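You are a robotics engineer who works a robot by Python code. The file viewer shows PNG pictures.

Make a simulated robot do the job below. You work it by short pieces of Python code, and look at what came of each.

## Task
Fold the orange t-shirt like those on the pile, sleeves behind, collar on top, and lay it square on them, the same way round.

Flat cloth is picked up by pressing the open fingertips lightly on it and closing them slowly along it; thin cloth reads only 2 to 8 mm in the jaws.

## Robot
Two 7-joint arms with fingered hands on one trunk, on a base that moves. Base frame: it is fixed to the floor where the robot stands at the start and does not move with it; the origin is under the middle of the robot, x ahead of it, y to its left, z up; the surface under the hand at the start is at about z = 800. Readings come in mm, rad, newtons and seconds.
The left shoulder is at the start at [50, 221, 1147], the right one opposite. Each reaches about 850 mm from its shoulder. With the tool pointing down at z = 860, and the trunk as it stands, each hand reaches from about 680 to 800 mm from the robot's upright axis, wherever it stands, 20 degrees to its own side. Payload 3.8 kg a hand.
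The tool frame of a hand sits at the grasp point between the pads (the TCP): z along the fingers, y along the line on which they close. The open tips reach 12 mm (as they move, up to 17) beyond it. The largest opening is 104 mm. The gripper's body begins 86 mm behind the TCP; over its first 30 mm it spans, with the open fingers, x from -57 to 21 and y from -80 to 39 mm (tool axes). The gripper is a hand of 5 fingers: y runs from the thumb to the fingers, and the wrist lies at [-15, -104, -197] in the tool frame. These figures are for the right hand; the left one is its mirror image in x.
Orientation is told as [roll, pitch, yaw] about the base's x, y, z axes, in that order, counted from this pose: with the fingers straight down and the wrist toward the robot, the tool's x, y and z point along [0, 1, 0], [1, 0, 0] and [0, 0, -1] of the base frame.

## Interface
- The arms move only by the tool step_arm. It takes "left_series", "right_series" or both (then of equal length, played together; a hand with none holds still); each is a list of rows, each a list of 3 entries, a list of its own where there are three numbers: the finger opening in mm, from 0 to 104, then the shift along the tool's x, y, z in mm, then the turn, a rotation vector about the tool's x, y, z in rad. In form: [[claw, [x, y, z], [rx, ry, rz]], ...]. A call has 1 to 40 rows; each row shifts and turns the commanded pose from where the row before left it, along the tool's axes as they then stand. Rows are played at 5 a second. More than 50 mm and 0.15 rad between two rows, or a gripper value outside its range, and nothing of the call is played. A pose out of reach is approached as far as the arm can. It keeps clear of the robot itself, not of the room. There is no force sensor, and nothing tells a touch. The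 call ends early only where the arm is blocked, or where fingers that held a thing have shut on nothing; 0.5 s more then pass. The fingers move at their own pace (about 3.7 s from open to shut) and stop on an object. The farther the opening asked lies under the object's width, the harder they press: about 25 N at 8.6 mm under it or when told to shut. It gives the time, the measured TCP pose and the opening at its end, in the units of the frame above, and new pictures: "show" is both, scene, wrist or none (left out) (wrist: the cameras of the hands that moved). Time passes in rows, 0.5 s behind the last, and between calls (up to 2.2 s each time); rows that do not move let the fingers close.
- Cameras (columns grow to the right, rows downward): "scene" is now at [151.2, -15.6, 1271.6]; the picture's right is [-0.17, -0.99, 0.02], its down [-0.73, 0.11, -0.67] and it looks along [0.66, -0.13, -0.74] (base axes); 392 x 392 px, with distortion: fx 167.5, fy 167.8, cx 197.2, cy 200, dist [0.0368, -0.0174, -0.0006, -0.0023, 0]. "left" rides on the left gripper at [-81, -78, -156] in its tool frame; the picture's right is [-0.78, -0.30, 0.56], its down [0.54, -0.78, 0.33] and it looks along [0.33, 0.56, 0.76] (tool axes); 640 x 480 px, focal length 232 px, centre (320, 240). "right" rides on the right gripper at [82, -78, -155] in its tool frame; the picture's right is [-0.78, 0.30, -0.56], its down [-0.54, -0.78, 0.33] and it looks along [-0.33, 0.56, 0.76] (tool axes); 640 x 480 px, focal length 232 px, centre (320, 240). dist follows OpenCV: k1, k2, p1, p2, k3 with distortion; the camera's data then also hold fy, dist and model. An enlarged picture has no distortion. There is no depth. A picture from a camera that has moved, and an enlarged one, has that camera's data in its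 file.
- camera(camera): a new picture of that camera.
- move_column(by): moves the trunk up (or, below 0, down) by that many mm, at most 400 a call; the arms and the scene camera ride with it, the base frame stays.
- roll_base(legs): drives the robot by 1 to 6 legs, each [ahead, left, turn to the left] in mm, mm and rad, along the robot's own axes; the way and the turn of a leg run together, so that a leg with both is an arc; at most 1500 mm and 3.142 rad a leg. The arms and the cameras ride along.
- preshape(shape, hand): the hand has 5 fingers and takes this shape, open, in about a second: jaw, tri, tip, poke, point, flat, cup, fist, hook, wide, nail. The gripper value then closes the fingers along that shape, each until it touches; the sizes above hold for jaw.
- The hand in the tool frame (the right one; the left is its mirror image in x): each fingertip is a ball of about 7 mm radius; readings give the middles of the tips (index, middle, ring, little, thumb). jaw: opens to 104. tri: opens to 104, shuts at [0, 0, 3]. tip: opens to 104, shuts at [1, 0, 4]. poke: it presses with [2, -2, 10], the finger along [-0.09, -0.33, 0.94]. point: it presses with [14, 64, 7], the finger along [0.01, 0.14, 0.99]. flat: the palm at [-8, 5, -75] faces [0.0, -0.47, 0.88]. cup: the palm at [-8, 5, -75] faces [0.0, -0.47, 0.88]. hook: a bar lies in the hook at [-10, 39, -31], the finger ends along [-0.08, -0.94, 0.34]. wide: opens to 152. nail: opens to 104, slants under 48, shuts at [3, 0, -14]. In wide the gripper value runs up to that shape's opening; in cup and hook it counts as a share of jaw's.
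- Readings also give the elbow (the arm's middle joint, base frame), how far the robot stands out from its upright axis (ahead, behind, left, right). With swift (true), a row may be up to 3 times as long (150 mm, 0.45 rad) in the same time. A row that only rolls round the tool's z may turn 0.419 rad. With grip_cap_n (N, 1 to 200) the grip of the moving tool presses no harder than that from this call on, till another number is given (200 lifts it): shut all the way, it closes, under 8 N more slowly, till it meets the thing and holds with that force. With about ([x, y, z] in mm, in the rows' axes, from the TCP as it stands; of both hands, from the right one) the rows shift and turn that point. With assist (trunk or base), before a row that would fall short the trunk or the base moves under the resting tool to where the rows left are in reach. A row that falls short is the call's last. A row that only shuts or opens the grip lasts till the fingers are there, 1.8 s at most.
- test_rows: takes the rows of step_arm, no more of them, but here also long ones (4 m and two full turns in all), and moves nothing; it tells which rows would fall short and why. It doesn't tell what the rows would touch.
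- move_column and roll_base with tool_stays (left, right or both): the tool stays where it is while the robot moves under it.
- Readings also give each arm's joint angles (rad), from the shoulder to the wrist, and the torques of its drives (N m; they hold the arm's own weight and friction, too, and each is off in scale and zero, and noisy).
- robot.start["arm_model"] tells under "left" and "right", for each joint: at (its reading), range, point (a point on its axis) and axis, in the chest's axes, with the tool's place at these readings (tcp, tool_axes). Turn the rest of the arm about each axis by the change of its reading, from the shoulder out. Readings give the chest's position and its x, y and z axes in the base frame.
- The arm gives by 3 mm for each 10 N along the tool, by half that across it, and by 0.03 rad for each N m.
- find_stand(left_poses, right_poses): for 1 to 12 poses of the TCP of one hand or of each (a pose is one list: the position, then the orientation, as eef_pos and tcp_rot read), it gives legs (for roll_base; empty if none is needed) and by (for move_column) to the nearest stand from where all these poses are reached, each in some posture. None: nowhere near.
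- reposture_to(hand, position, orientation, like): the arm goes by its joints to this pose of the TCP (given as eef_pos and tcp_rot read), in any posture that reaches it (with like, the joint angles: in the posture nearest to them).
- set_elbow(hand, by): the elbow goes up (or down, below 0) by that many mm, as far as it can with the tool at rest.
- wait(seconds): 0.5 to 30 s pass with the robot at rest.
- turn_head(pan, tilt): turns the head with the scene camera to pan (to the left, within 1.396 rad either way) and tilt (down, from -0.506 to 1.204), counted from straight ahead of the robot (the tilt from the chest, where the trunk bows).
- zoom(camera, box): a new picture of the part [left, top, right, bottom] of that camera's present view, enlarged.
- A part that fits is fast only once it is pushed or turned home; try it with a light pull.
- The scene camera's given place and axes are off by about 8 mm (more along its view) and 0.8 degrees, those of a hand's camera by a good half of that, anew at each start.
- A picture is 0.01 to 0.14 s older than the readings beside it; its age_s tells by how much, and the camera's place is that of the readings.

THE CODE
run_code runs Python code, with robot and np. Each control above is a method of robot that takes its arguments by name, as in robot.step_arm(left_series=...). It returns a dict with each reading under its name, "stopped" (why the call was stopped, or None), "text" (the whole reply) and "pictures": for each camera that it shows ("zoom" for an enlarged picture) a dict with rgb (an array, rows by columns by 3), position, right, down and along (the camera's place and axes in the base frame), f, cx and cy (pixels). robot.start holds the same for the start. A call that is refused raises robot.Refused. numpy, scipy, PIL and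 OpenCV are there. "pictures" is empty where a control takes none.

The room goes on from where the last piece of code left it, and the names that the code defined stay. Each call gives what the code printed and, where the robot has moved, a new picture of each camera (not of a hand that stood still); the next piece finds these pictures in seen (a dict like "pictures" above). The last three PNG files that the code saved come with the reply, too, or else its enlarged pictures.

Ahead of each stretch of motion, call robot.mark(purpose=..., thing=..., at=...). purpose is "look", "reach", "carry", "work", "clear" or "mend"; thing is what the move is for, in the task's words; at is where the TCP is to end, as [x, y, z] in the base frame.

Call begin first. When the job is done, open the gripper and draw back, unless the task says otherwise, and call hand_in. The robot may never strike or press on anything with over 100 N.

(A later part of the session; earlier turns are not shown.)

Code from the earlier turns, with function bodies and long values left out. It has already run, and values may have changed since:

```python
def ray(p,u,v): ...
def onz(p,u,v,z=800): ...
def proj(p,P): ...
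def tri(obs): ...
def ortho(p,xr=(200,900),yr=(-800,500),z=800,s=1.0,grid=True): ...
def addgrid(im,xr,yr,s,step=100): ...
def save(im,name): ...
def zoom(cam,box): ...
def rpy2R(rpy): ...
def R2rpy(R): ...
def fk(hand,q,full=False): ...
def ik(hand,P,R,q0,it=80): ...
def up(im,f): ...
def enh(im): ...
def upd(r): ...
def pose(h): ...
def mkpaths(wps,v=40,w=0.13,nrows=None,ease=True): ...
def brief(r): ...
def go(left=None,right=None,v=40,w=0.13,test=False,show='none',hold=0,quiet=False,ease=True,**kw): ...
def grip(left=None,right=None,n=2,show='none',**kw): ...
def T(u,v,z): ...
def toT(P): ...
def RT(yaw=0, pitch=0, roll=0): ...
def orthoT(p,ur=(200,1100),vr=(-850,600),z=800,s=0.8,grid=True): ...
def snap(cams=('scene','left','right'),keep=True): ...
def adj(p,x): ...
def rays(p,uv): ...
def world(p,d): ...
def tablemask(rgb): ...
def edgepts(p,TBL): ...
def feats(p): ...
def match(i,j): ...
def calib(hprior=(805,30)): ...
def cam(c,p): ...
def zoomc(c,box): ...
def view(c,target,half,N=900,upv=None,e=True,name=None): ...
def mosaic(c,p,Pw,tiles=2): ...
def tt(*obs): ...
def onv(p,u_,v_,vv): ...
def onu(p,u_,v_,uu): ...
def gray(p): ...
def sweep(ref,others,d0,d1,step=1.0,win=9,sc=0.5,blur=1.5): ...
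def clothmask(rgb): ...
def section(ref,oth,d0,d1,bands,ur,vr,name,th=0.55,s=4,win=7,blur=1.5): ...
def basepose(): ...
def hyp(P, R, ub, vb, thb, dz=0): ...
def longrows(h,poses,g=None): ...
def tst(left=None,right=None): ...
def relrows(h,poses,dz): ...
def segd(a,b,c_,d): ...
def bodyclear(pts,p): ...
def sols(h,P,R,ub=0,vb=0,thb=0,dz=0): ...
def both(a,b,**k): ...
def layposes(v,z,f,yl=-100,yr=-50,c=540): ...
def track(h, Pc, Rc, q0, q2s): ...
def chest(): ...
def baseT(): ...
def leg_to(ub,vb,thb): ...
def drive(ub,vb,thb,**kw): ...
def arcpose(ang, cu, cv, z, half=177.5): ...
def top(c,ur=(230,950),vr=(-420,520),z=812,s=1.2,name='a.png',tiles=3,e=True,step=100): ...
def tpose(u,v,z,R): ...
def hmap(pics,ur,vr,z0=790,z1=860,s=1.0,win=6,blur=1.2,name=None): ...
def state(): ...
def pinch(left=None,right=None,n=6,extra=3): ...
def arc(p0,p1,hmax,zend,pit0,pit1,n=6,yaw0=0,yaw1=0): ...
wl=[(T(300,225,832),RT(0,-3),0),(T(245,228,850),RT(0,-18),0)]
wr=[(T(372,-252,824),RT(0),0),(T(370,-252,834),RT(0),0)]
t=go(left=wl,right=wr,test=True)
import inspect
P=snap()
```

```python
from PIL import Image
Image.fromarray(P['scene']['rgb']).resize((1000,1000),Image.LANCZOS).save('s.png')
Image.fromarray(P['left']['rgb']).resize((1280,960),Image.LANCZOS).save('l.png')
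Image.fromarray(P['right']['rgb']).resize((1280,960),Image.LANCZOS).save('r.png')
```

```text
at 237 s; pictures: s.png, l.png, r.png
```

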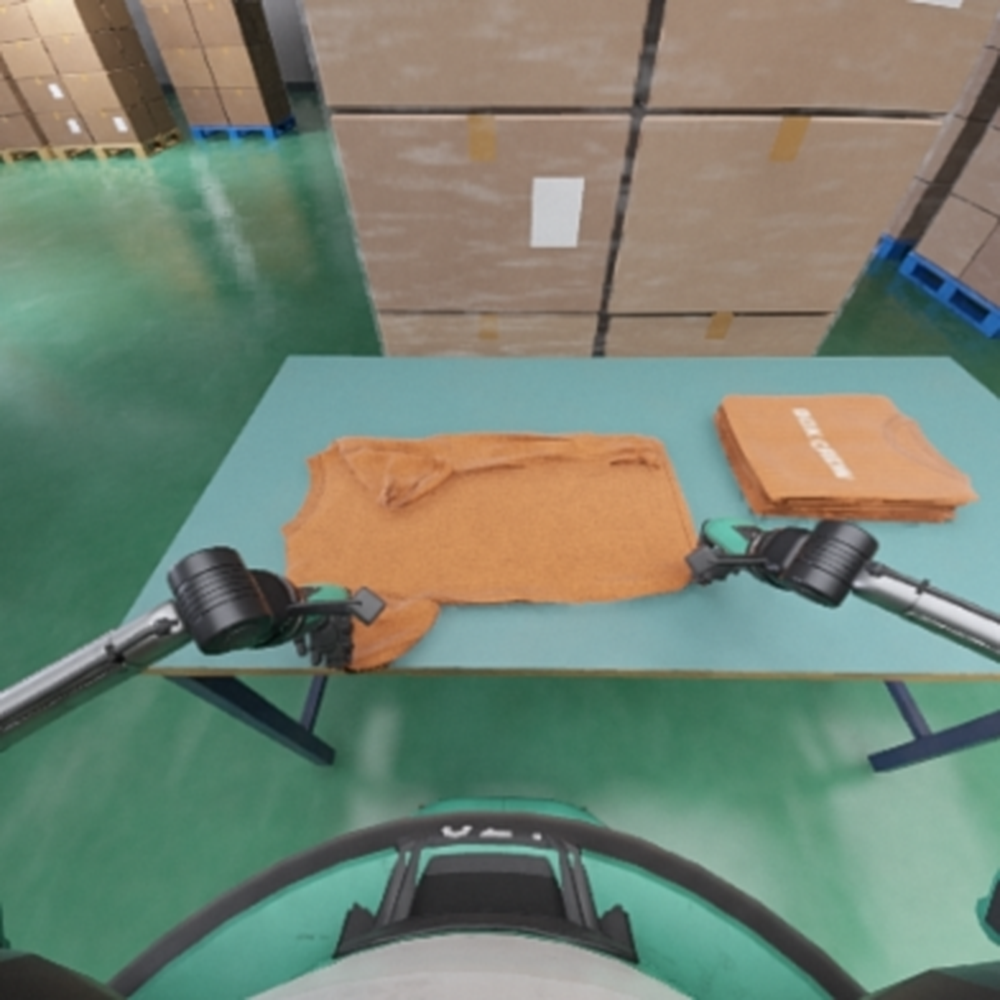

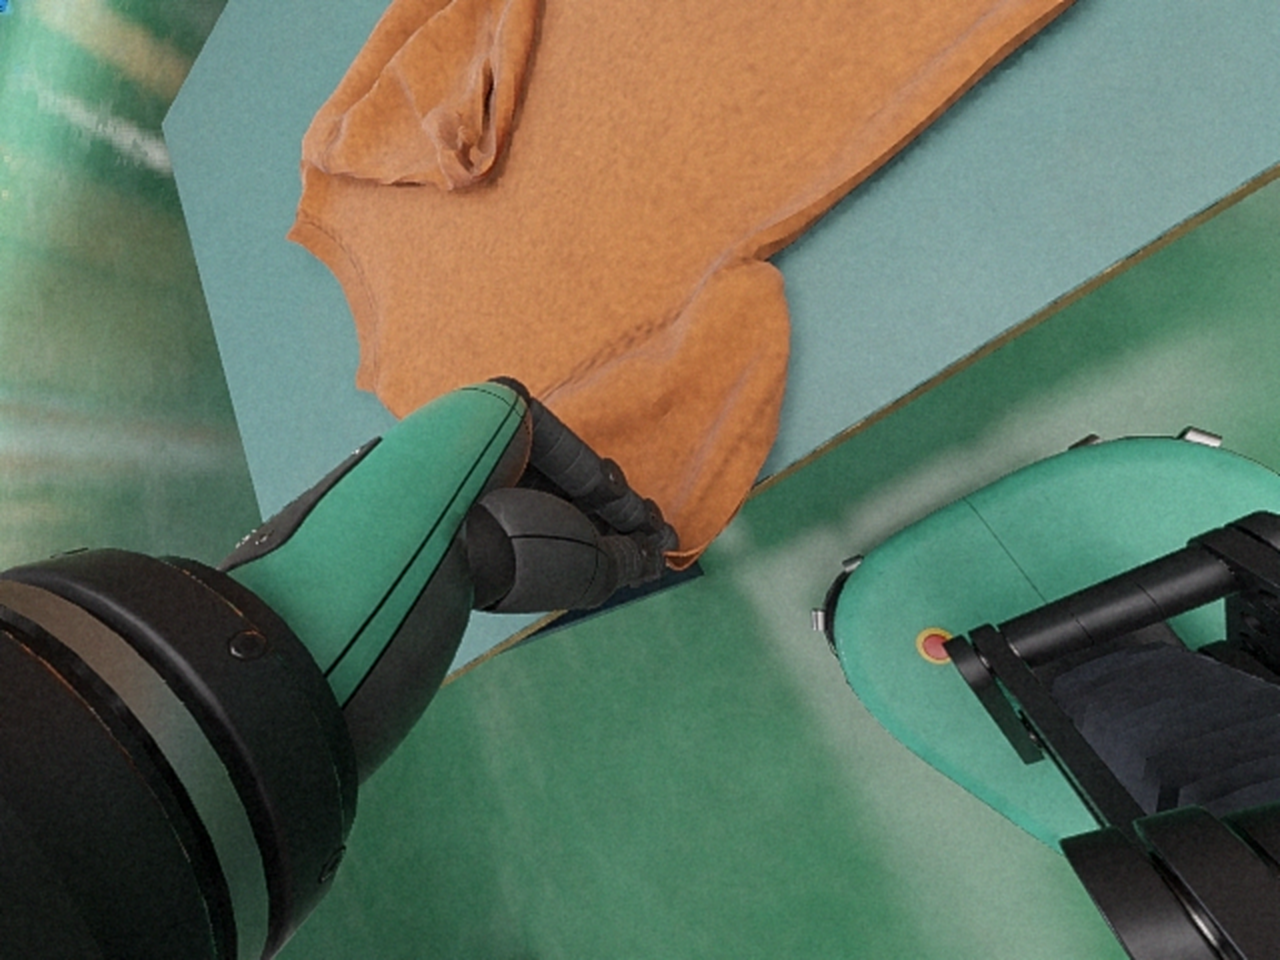

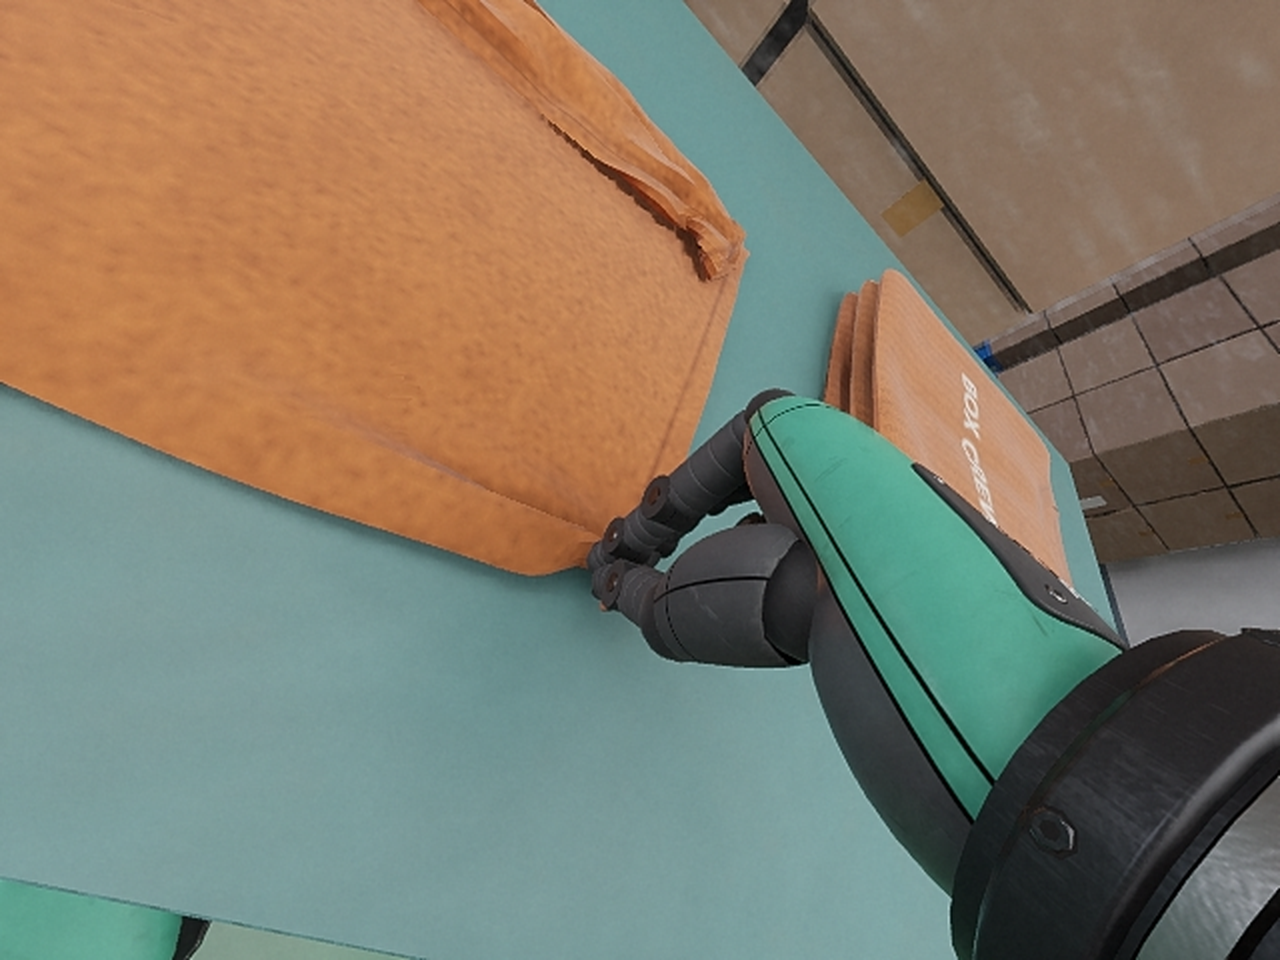

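```python
top('scene',(200,850),(-800,520),z=808,s=1.1,name='a.png',step=50)
top('left',(200,800),(-200,520),z=808,s=1.5,name='b.png',step=50)
top('right',(250,800),(-400,300),z=808,s=1.5,name='c.png',step=50)
```

```text
at 237 s; pictures: a.png, b.png, c.png
```

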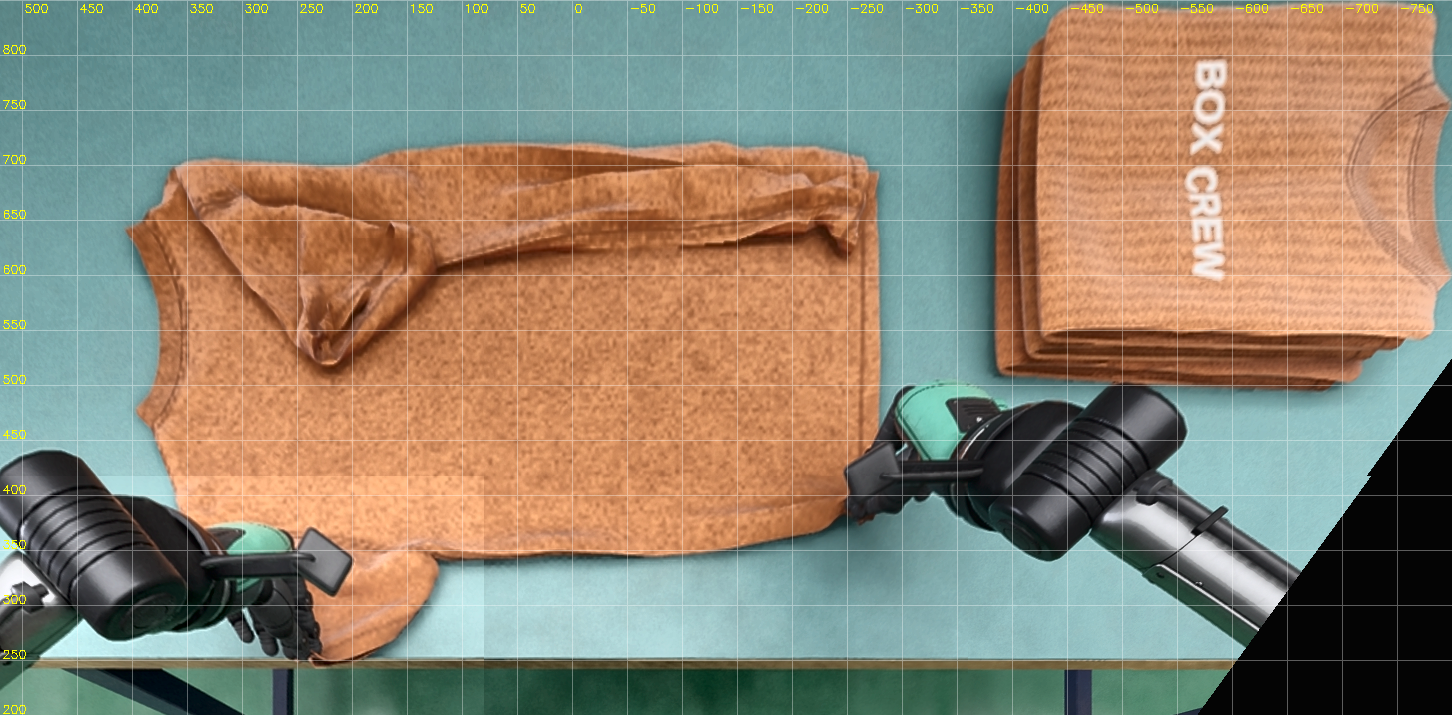

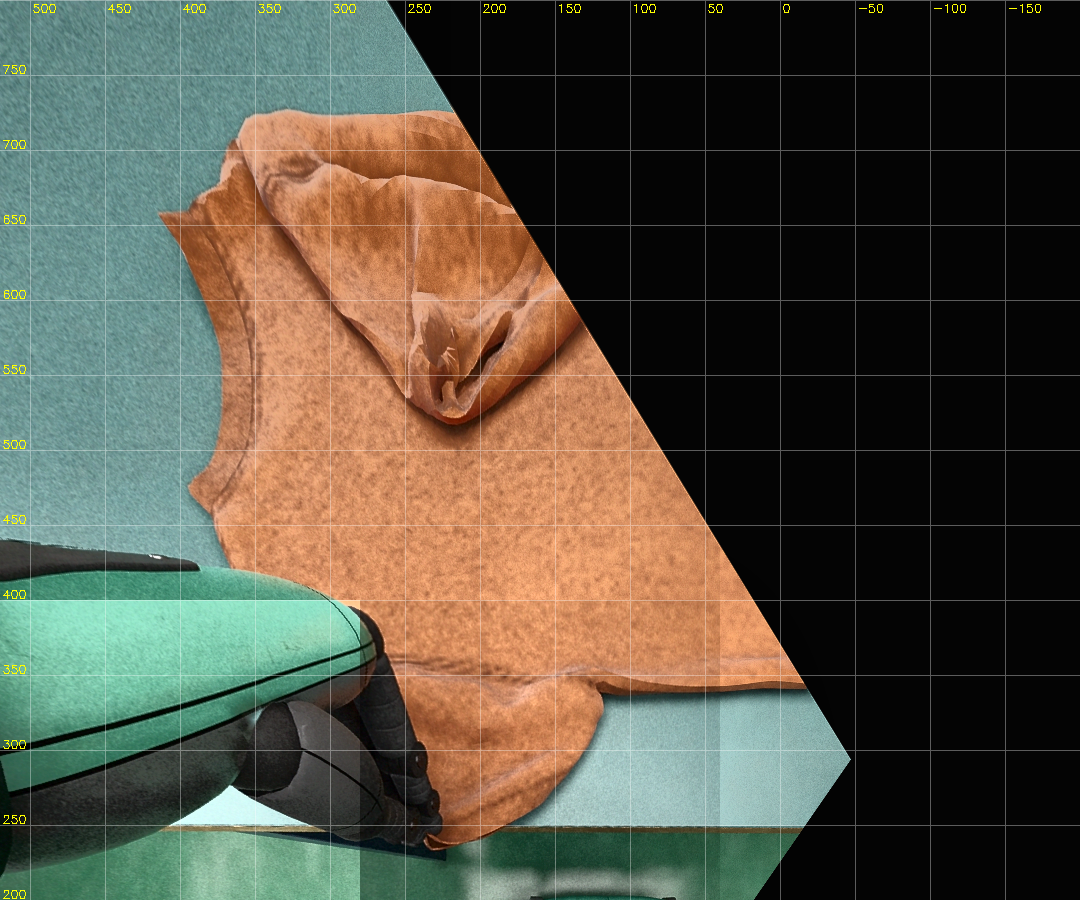

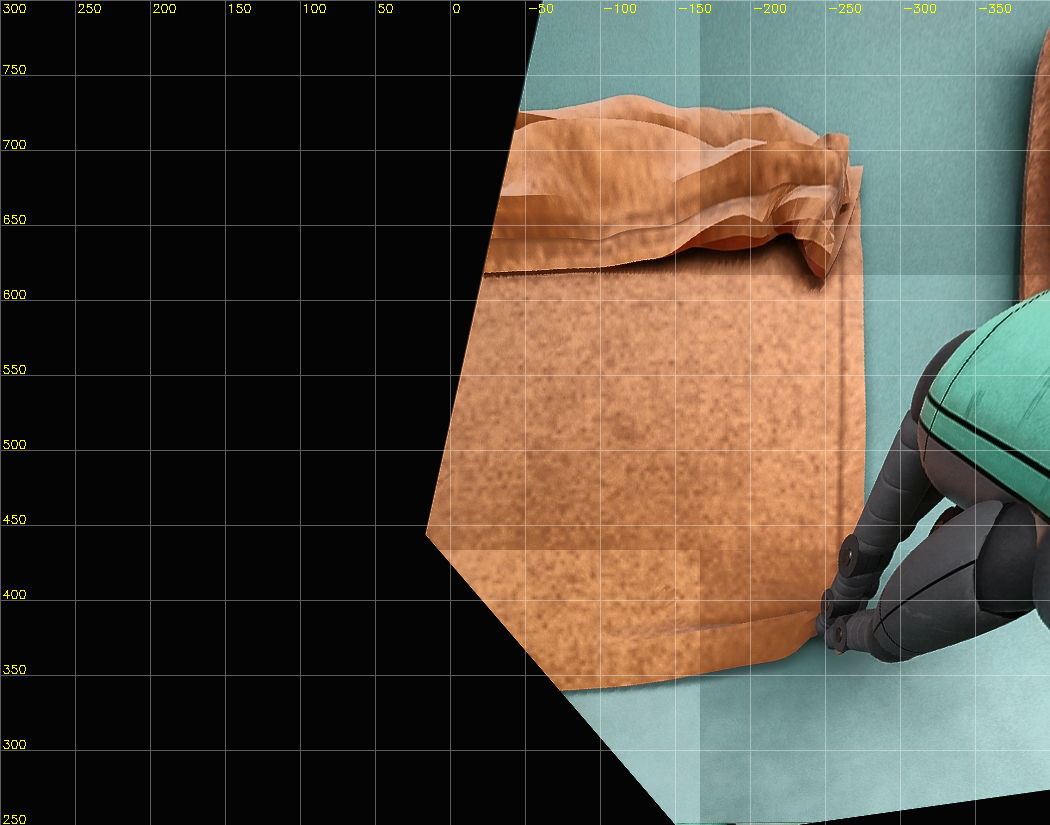

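```python
pl=toT(pose('left')[0]); pr=toT(pose('right')[0])
L=arc(pl,(612,250),965,850,-18,10,n=6)
R_=arc(pr,(518,-245),880,838,0,5,n=6)
for a,b in zip(L,R_): print(toT(a[0]).round(),toT(b[0]).round())
t=go(left=L,right=R_,v=30,test=True)
```

```text
[269. 230. 907.] [ 380. -252.  855.]
[337. 234. 949.] [ 407. -250.  873.]
[428. 239. 965.] [ 444. -249.  880.]
[520. 245. 950.] [ 481. -247.  875.]
[587. 249. 908.] [ 508. -245.  860.]
[612. 250. 850.] [ 518. -245.  838.]
17 rows; [('every row is in reach', '')]
at 237 s; pictures: scene
```

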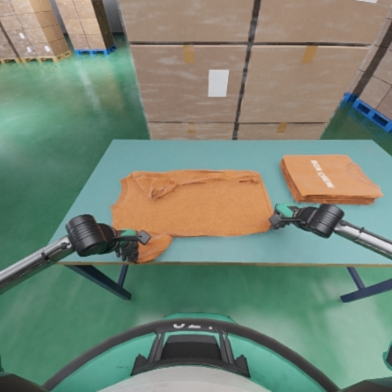

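```python
robot.mark(purpose='work',thing='orange t-shirt: fold the near side and sleeve onto the back',at=L[-1][0].tolist())
r=go(left=L,right=R_,v=28)
state()
top('scene',(300,800),(-400,520),z=812,s=1.5,name='a.png',step=50)
P=snap()
Image.fromarray(P['left']['rgb']).resize((1280,960),Image.LANCZOS).save('l.png')
Image.fromarray(P['right']['rgb']).resize((1280,960),Image.LANCZOS).save('r.png')
```

```text
t=240.9 stopped=None
 left T[612.0, 249.1, 849.2] rot [0.005, -0.175, -0.262] grip 0.0 q [0.74, 0.44, -0.65, 1.19, 0.35, -0.84, 0.49]
 right T[517.8, -244.8, 837.8] rot [-0.002, -0.084, -0.258] grip 0.0 q [0.58, 0.81, -0.74, 1.57, 0.52, -0.89, 0.63]
left [612.  249.1 849.2] [0.005, -0.175, -0.262] tips [[-6.8, 4.3, 4.8], [11.5, -1.1, 3.6], [28.2, 0.7, 0.1], [42.0, 2.4, -11.6], [1.1, -0.5, 2.9]] tq [15.49, 1.91, 5.18, 6.43, -0.38, 0.98, 0.04]
right [ 517.8 -244.8  837.8] [-0.002, -0.084, -0.258] tips [[7.1, 3.5, 4.4], [-6.9, 5.2, 6.2], [-28.1, -1.3, 1.4], [-43.7, 2.2, -11.0], [1.7, -2.7, 2.6]] tq [14.18, 5.4, 6.17, 4.79, -0.42, 0.68, 0.05]
at 242 s; pictures: scene, right, left, a.png, l.png, r.png
```

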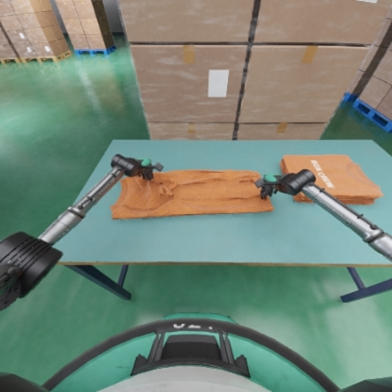

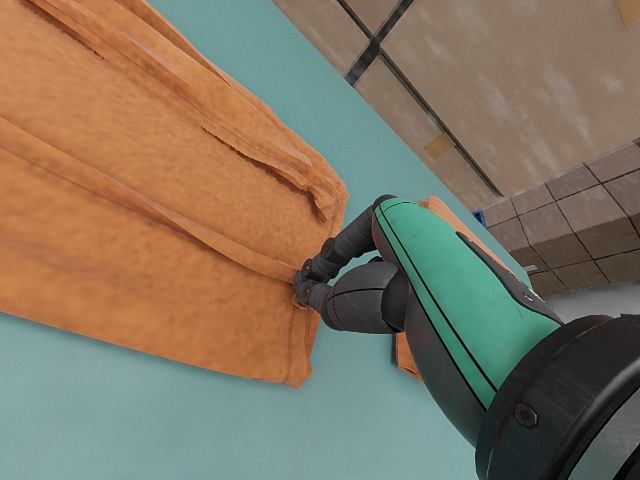

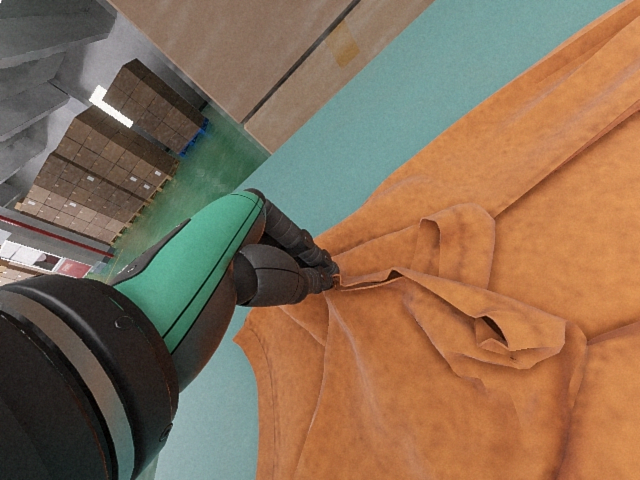

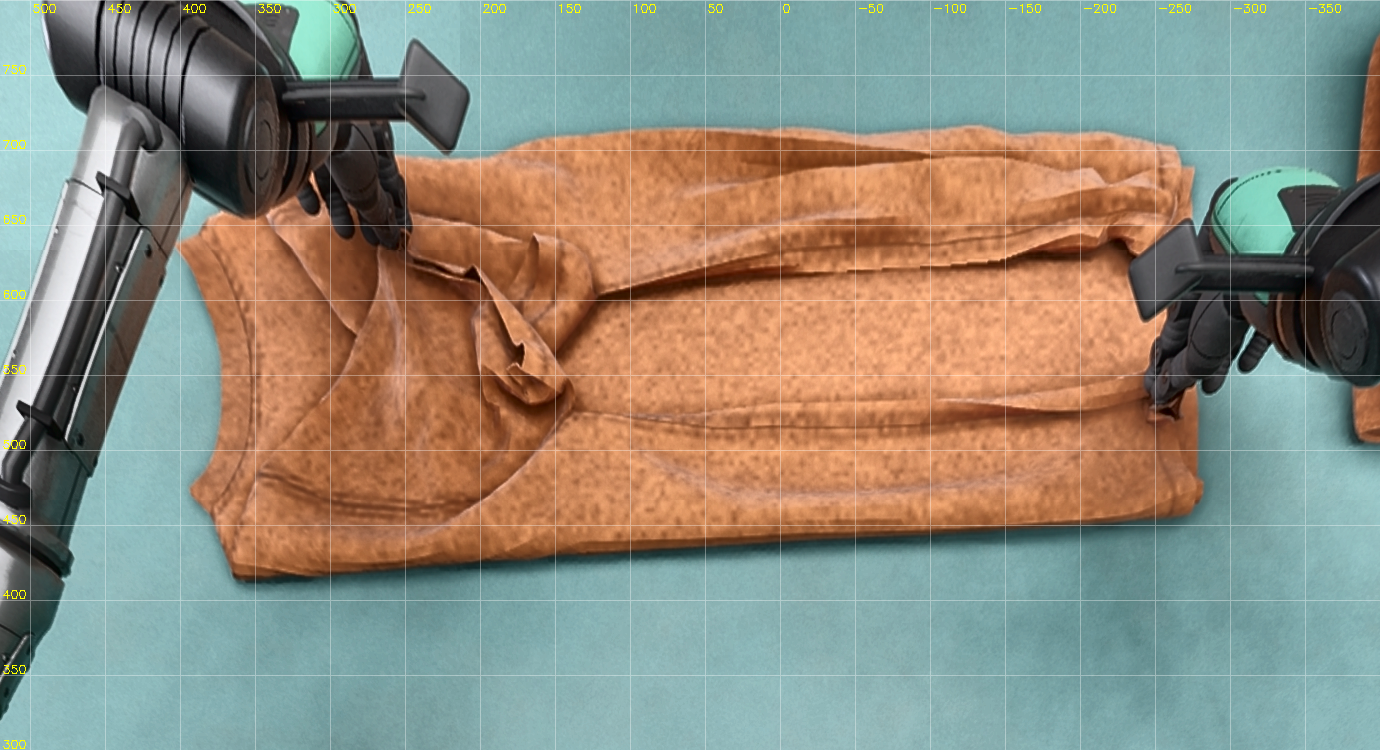

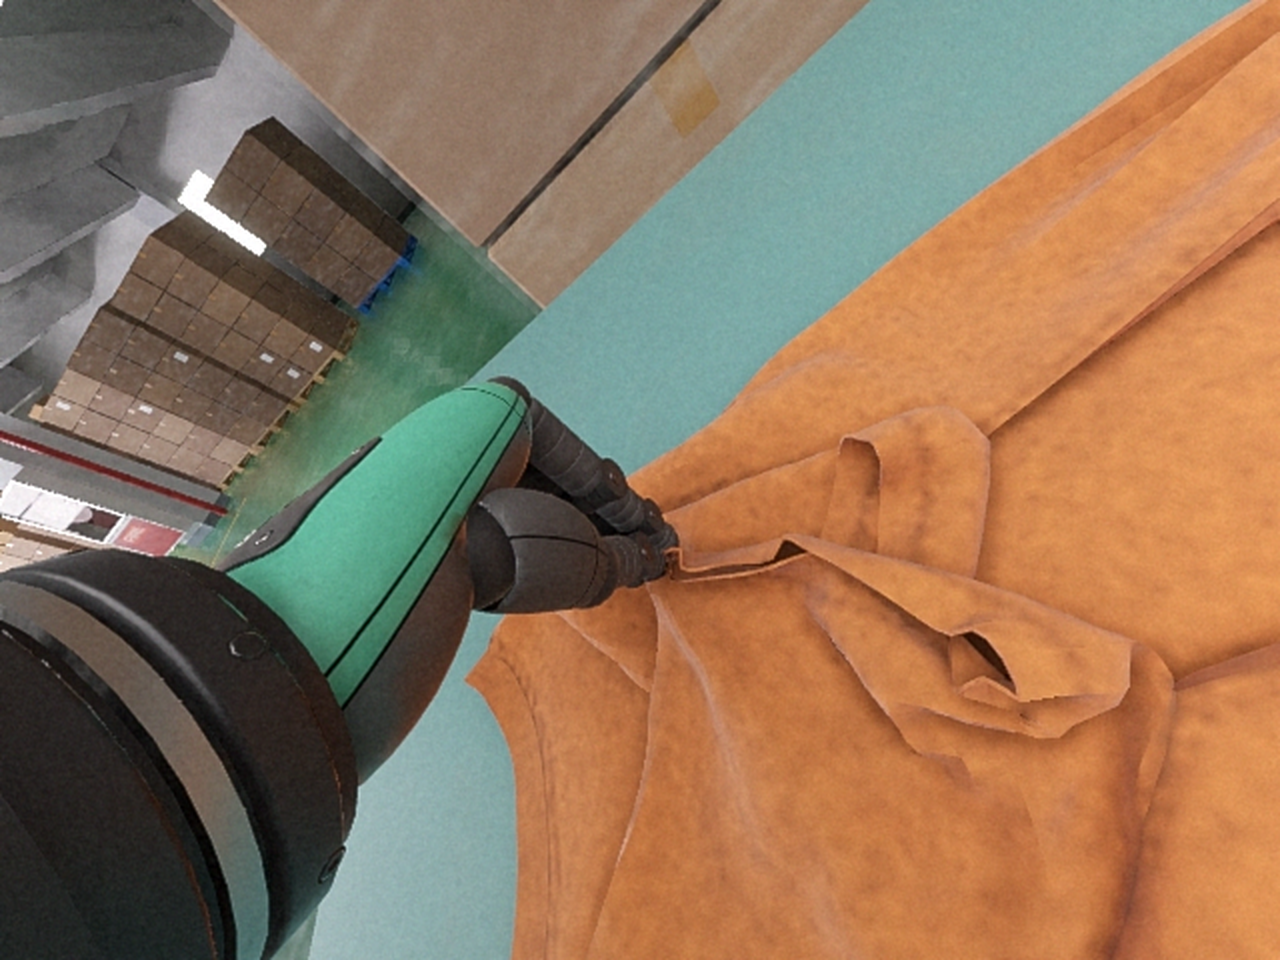

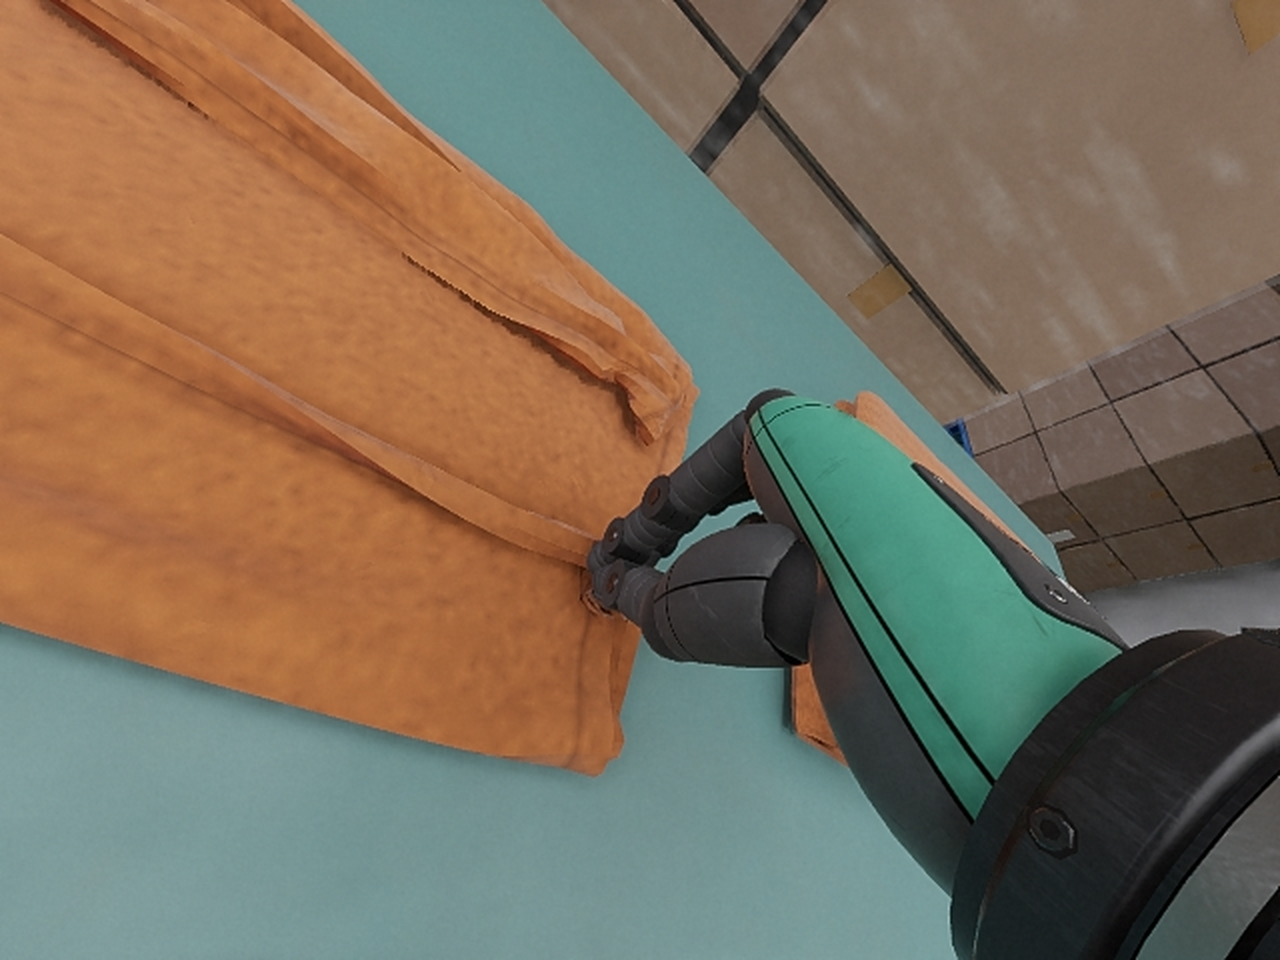

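```python
robot.mark(purpose='work',thing='orange t-shirt: lay the near side down on the back',at=T(636,254,835).tolist())
r=go(left=[(T(636,254,835),RT(0,10),0)],right=[(T(513,-250,826),RT(0,5),0)],v=12)
top('scene',(300,800),(-400,520),z=812,s=1.5,name='a.png',step=50)
P=snap()
Image.fromarray(P['left']['rgb']).resize((1280,960),Image.LANCZOS).save('l.png')
```

```text
t=243.1 stopped=None
 left T[636.3, 253.2, 834.7] rot [-0.006, -0.173, -0.26] grip 0.0 q [0.82, 0.37, -0.66, 0.98, 0.39, -0.74, 0.42]
 right T[512.9, -251.5, 826.2] rot [-0.004, -0.084, -0.26] grip 0.0 q [0.56, 0.82, -0.74, 1.56, 0.52, -0.86, 0.63]
at 244 s; pictures: scene, right, left, a.png, l.png
```

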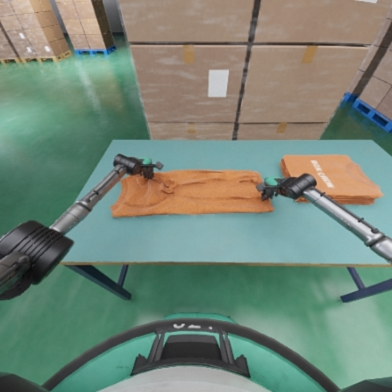

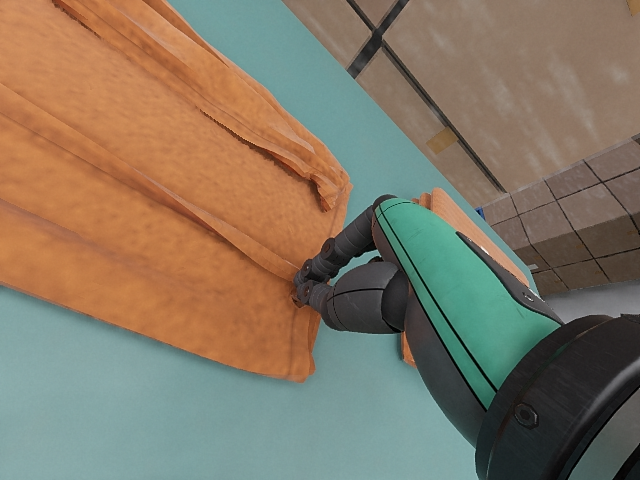

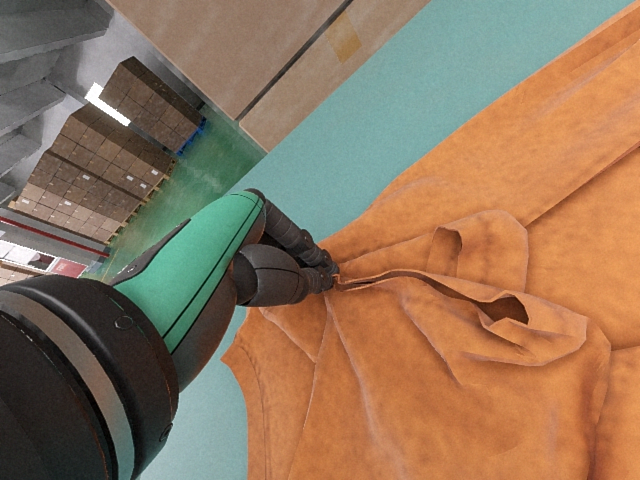

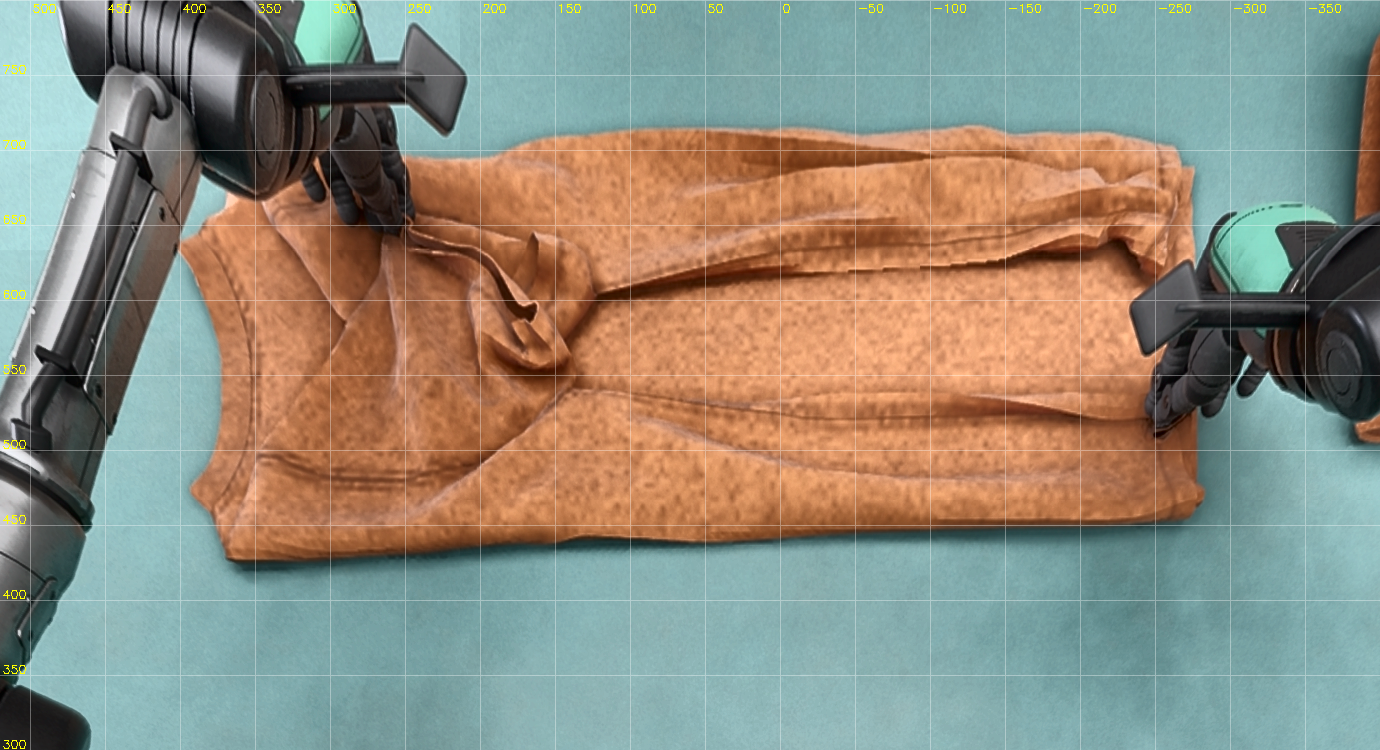

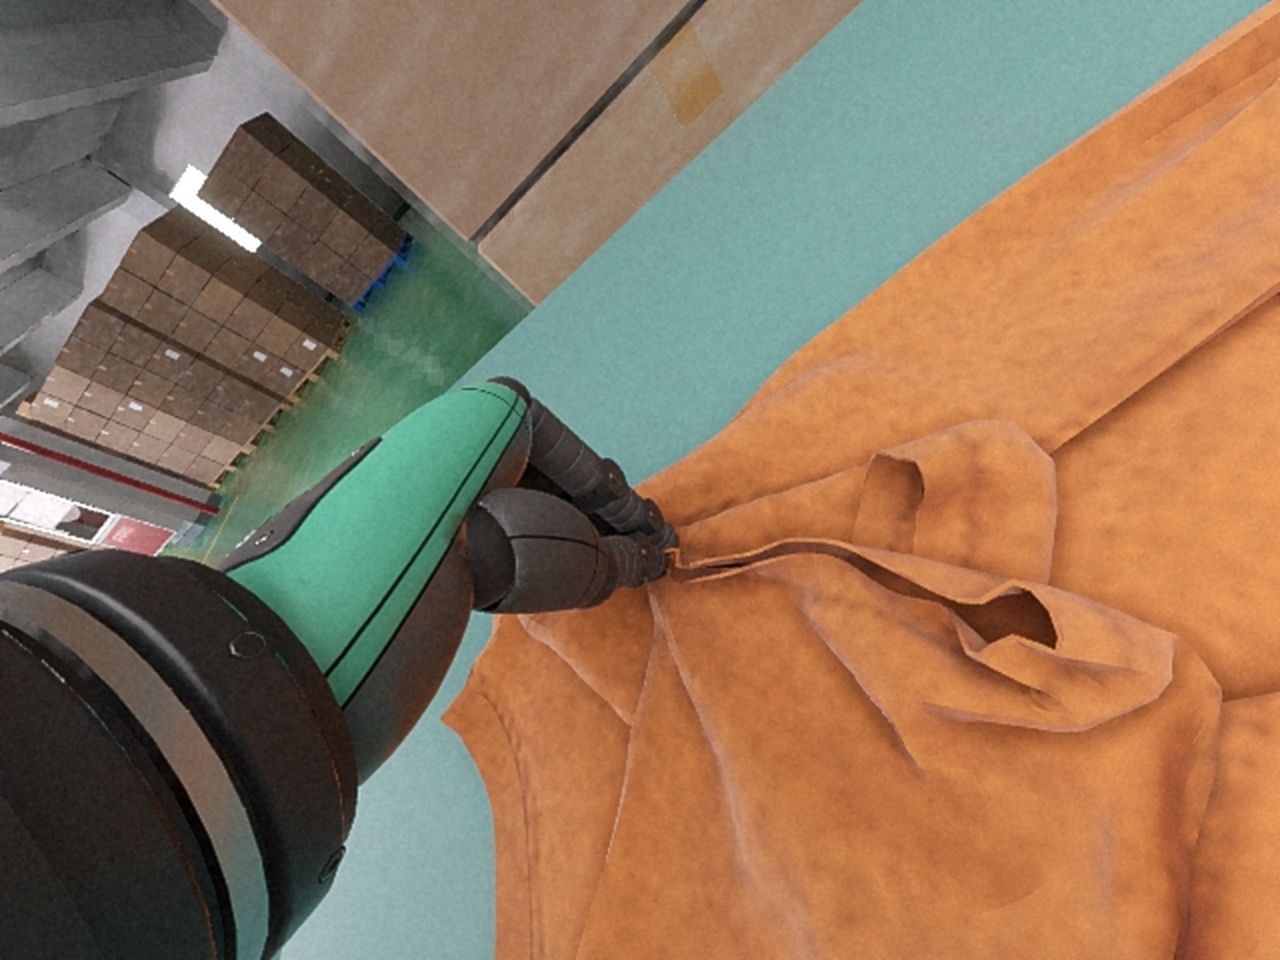

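```python
robot.mark(purpose='clear',thing='orange t-shirt',at=T(620,262,930).tolist())
r=go(left=[(T(636,254,838),RT(0,10),28)],right=[(T(513,-250,829),RT(0,5),28)],v=12,hold=3,quiet=True)
r=go(left=[(T(636,256,875),RT(0,10),32),(T(620,270,930),RT(0,10),32)],right=[(T(513,-250,865),RT(0,5),32),(T(500,-262,920),RT(0,5),32)],v=25)
top('scene',(300,800),(-400,520),z=812,s=1.5,name='a.png',step=50)
P=snap()
Image.fromarray(P['left']['rgb']).resize((1280,960),Image.LANCZOS).save('l.png')
Image.fromarray(P['right']['rgb']).resize((1280,960),Image.LANCZOS).save('r.png')
```

```text
t=246.7 stopped=None
 left T[619.0, 269.6, 929.6] rot [-0.003, -0.176, -0.258] grip 32.4 q [0.83, 0.53, -0.62, 1.31, 0.48, -0.99, 0.44]
 right T[499.1, -262.0, 920.1] rot [0.007, -0.085, -0.262] grip 32.0 q [0.61, 0.98, -0.67, 1.78, 0.68, -1.03, 0.64]
at 247 s; pictures: scene, right, left, a.png, l.png, r.png
```

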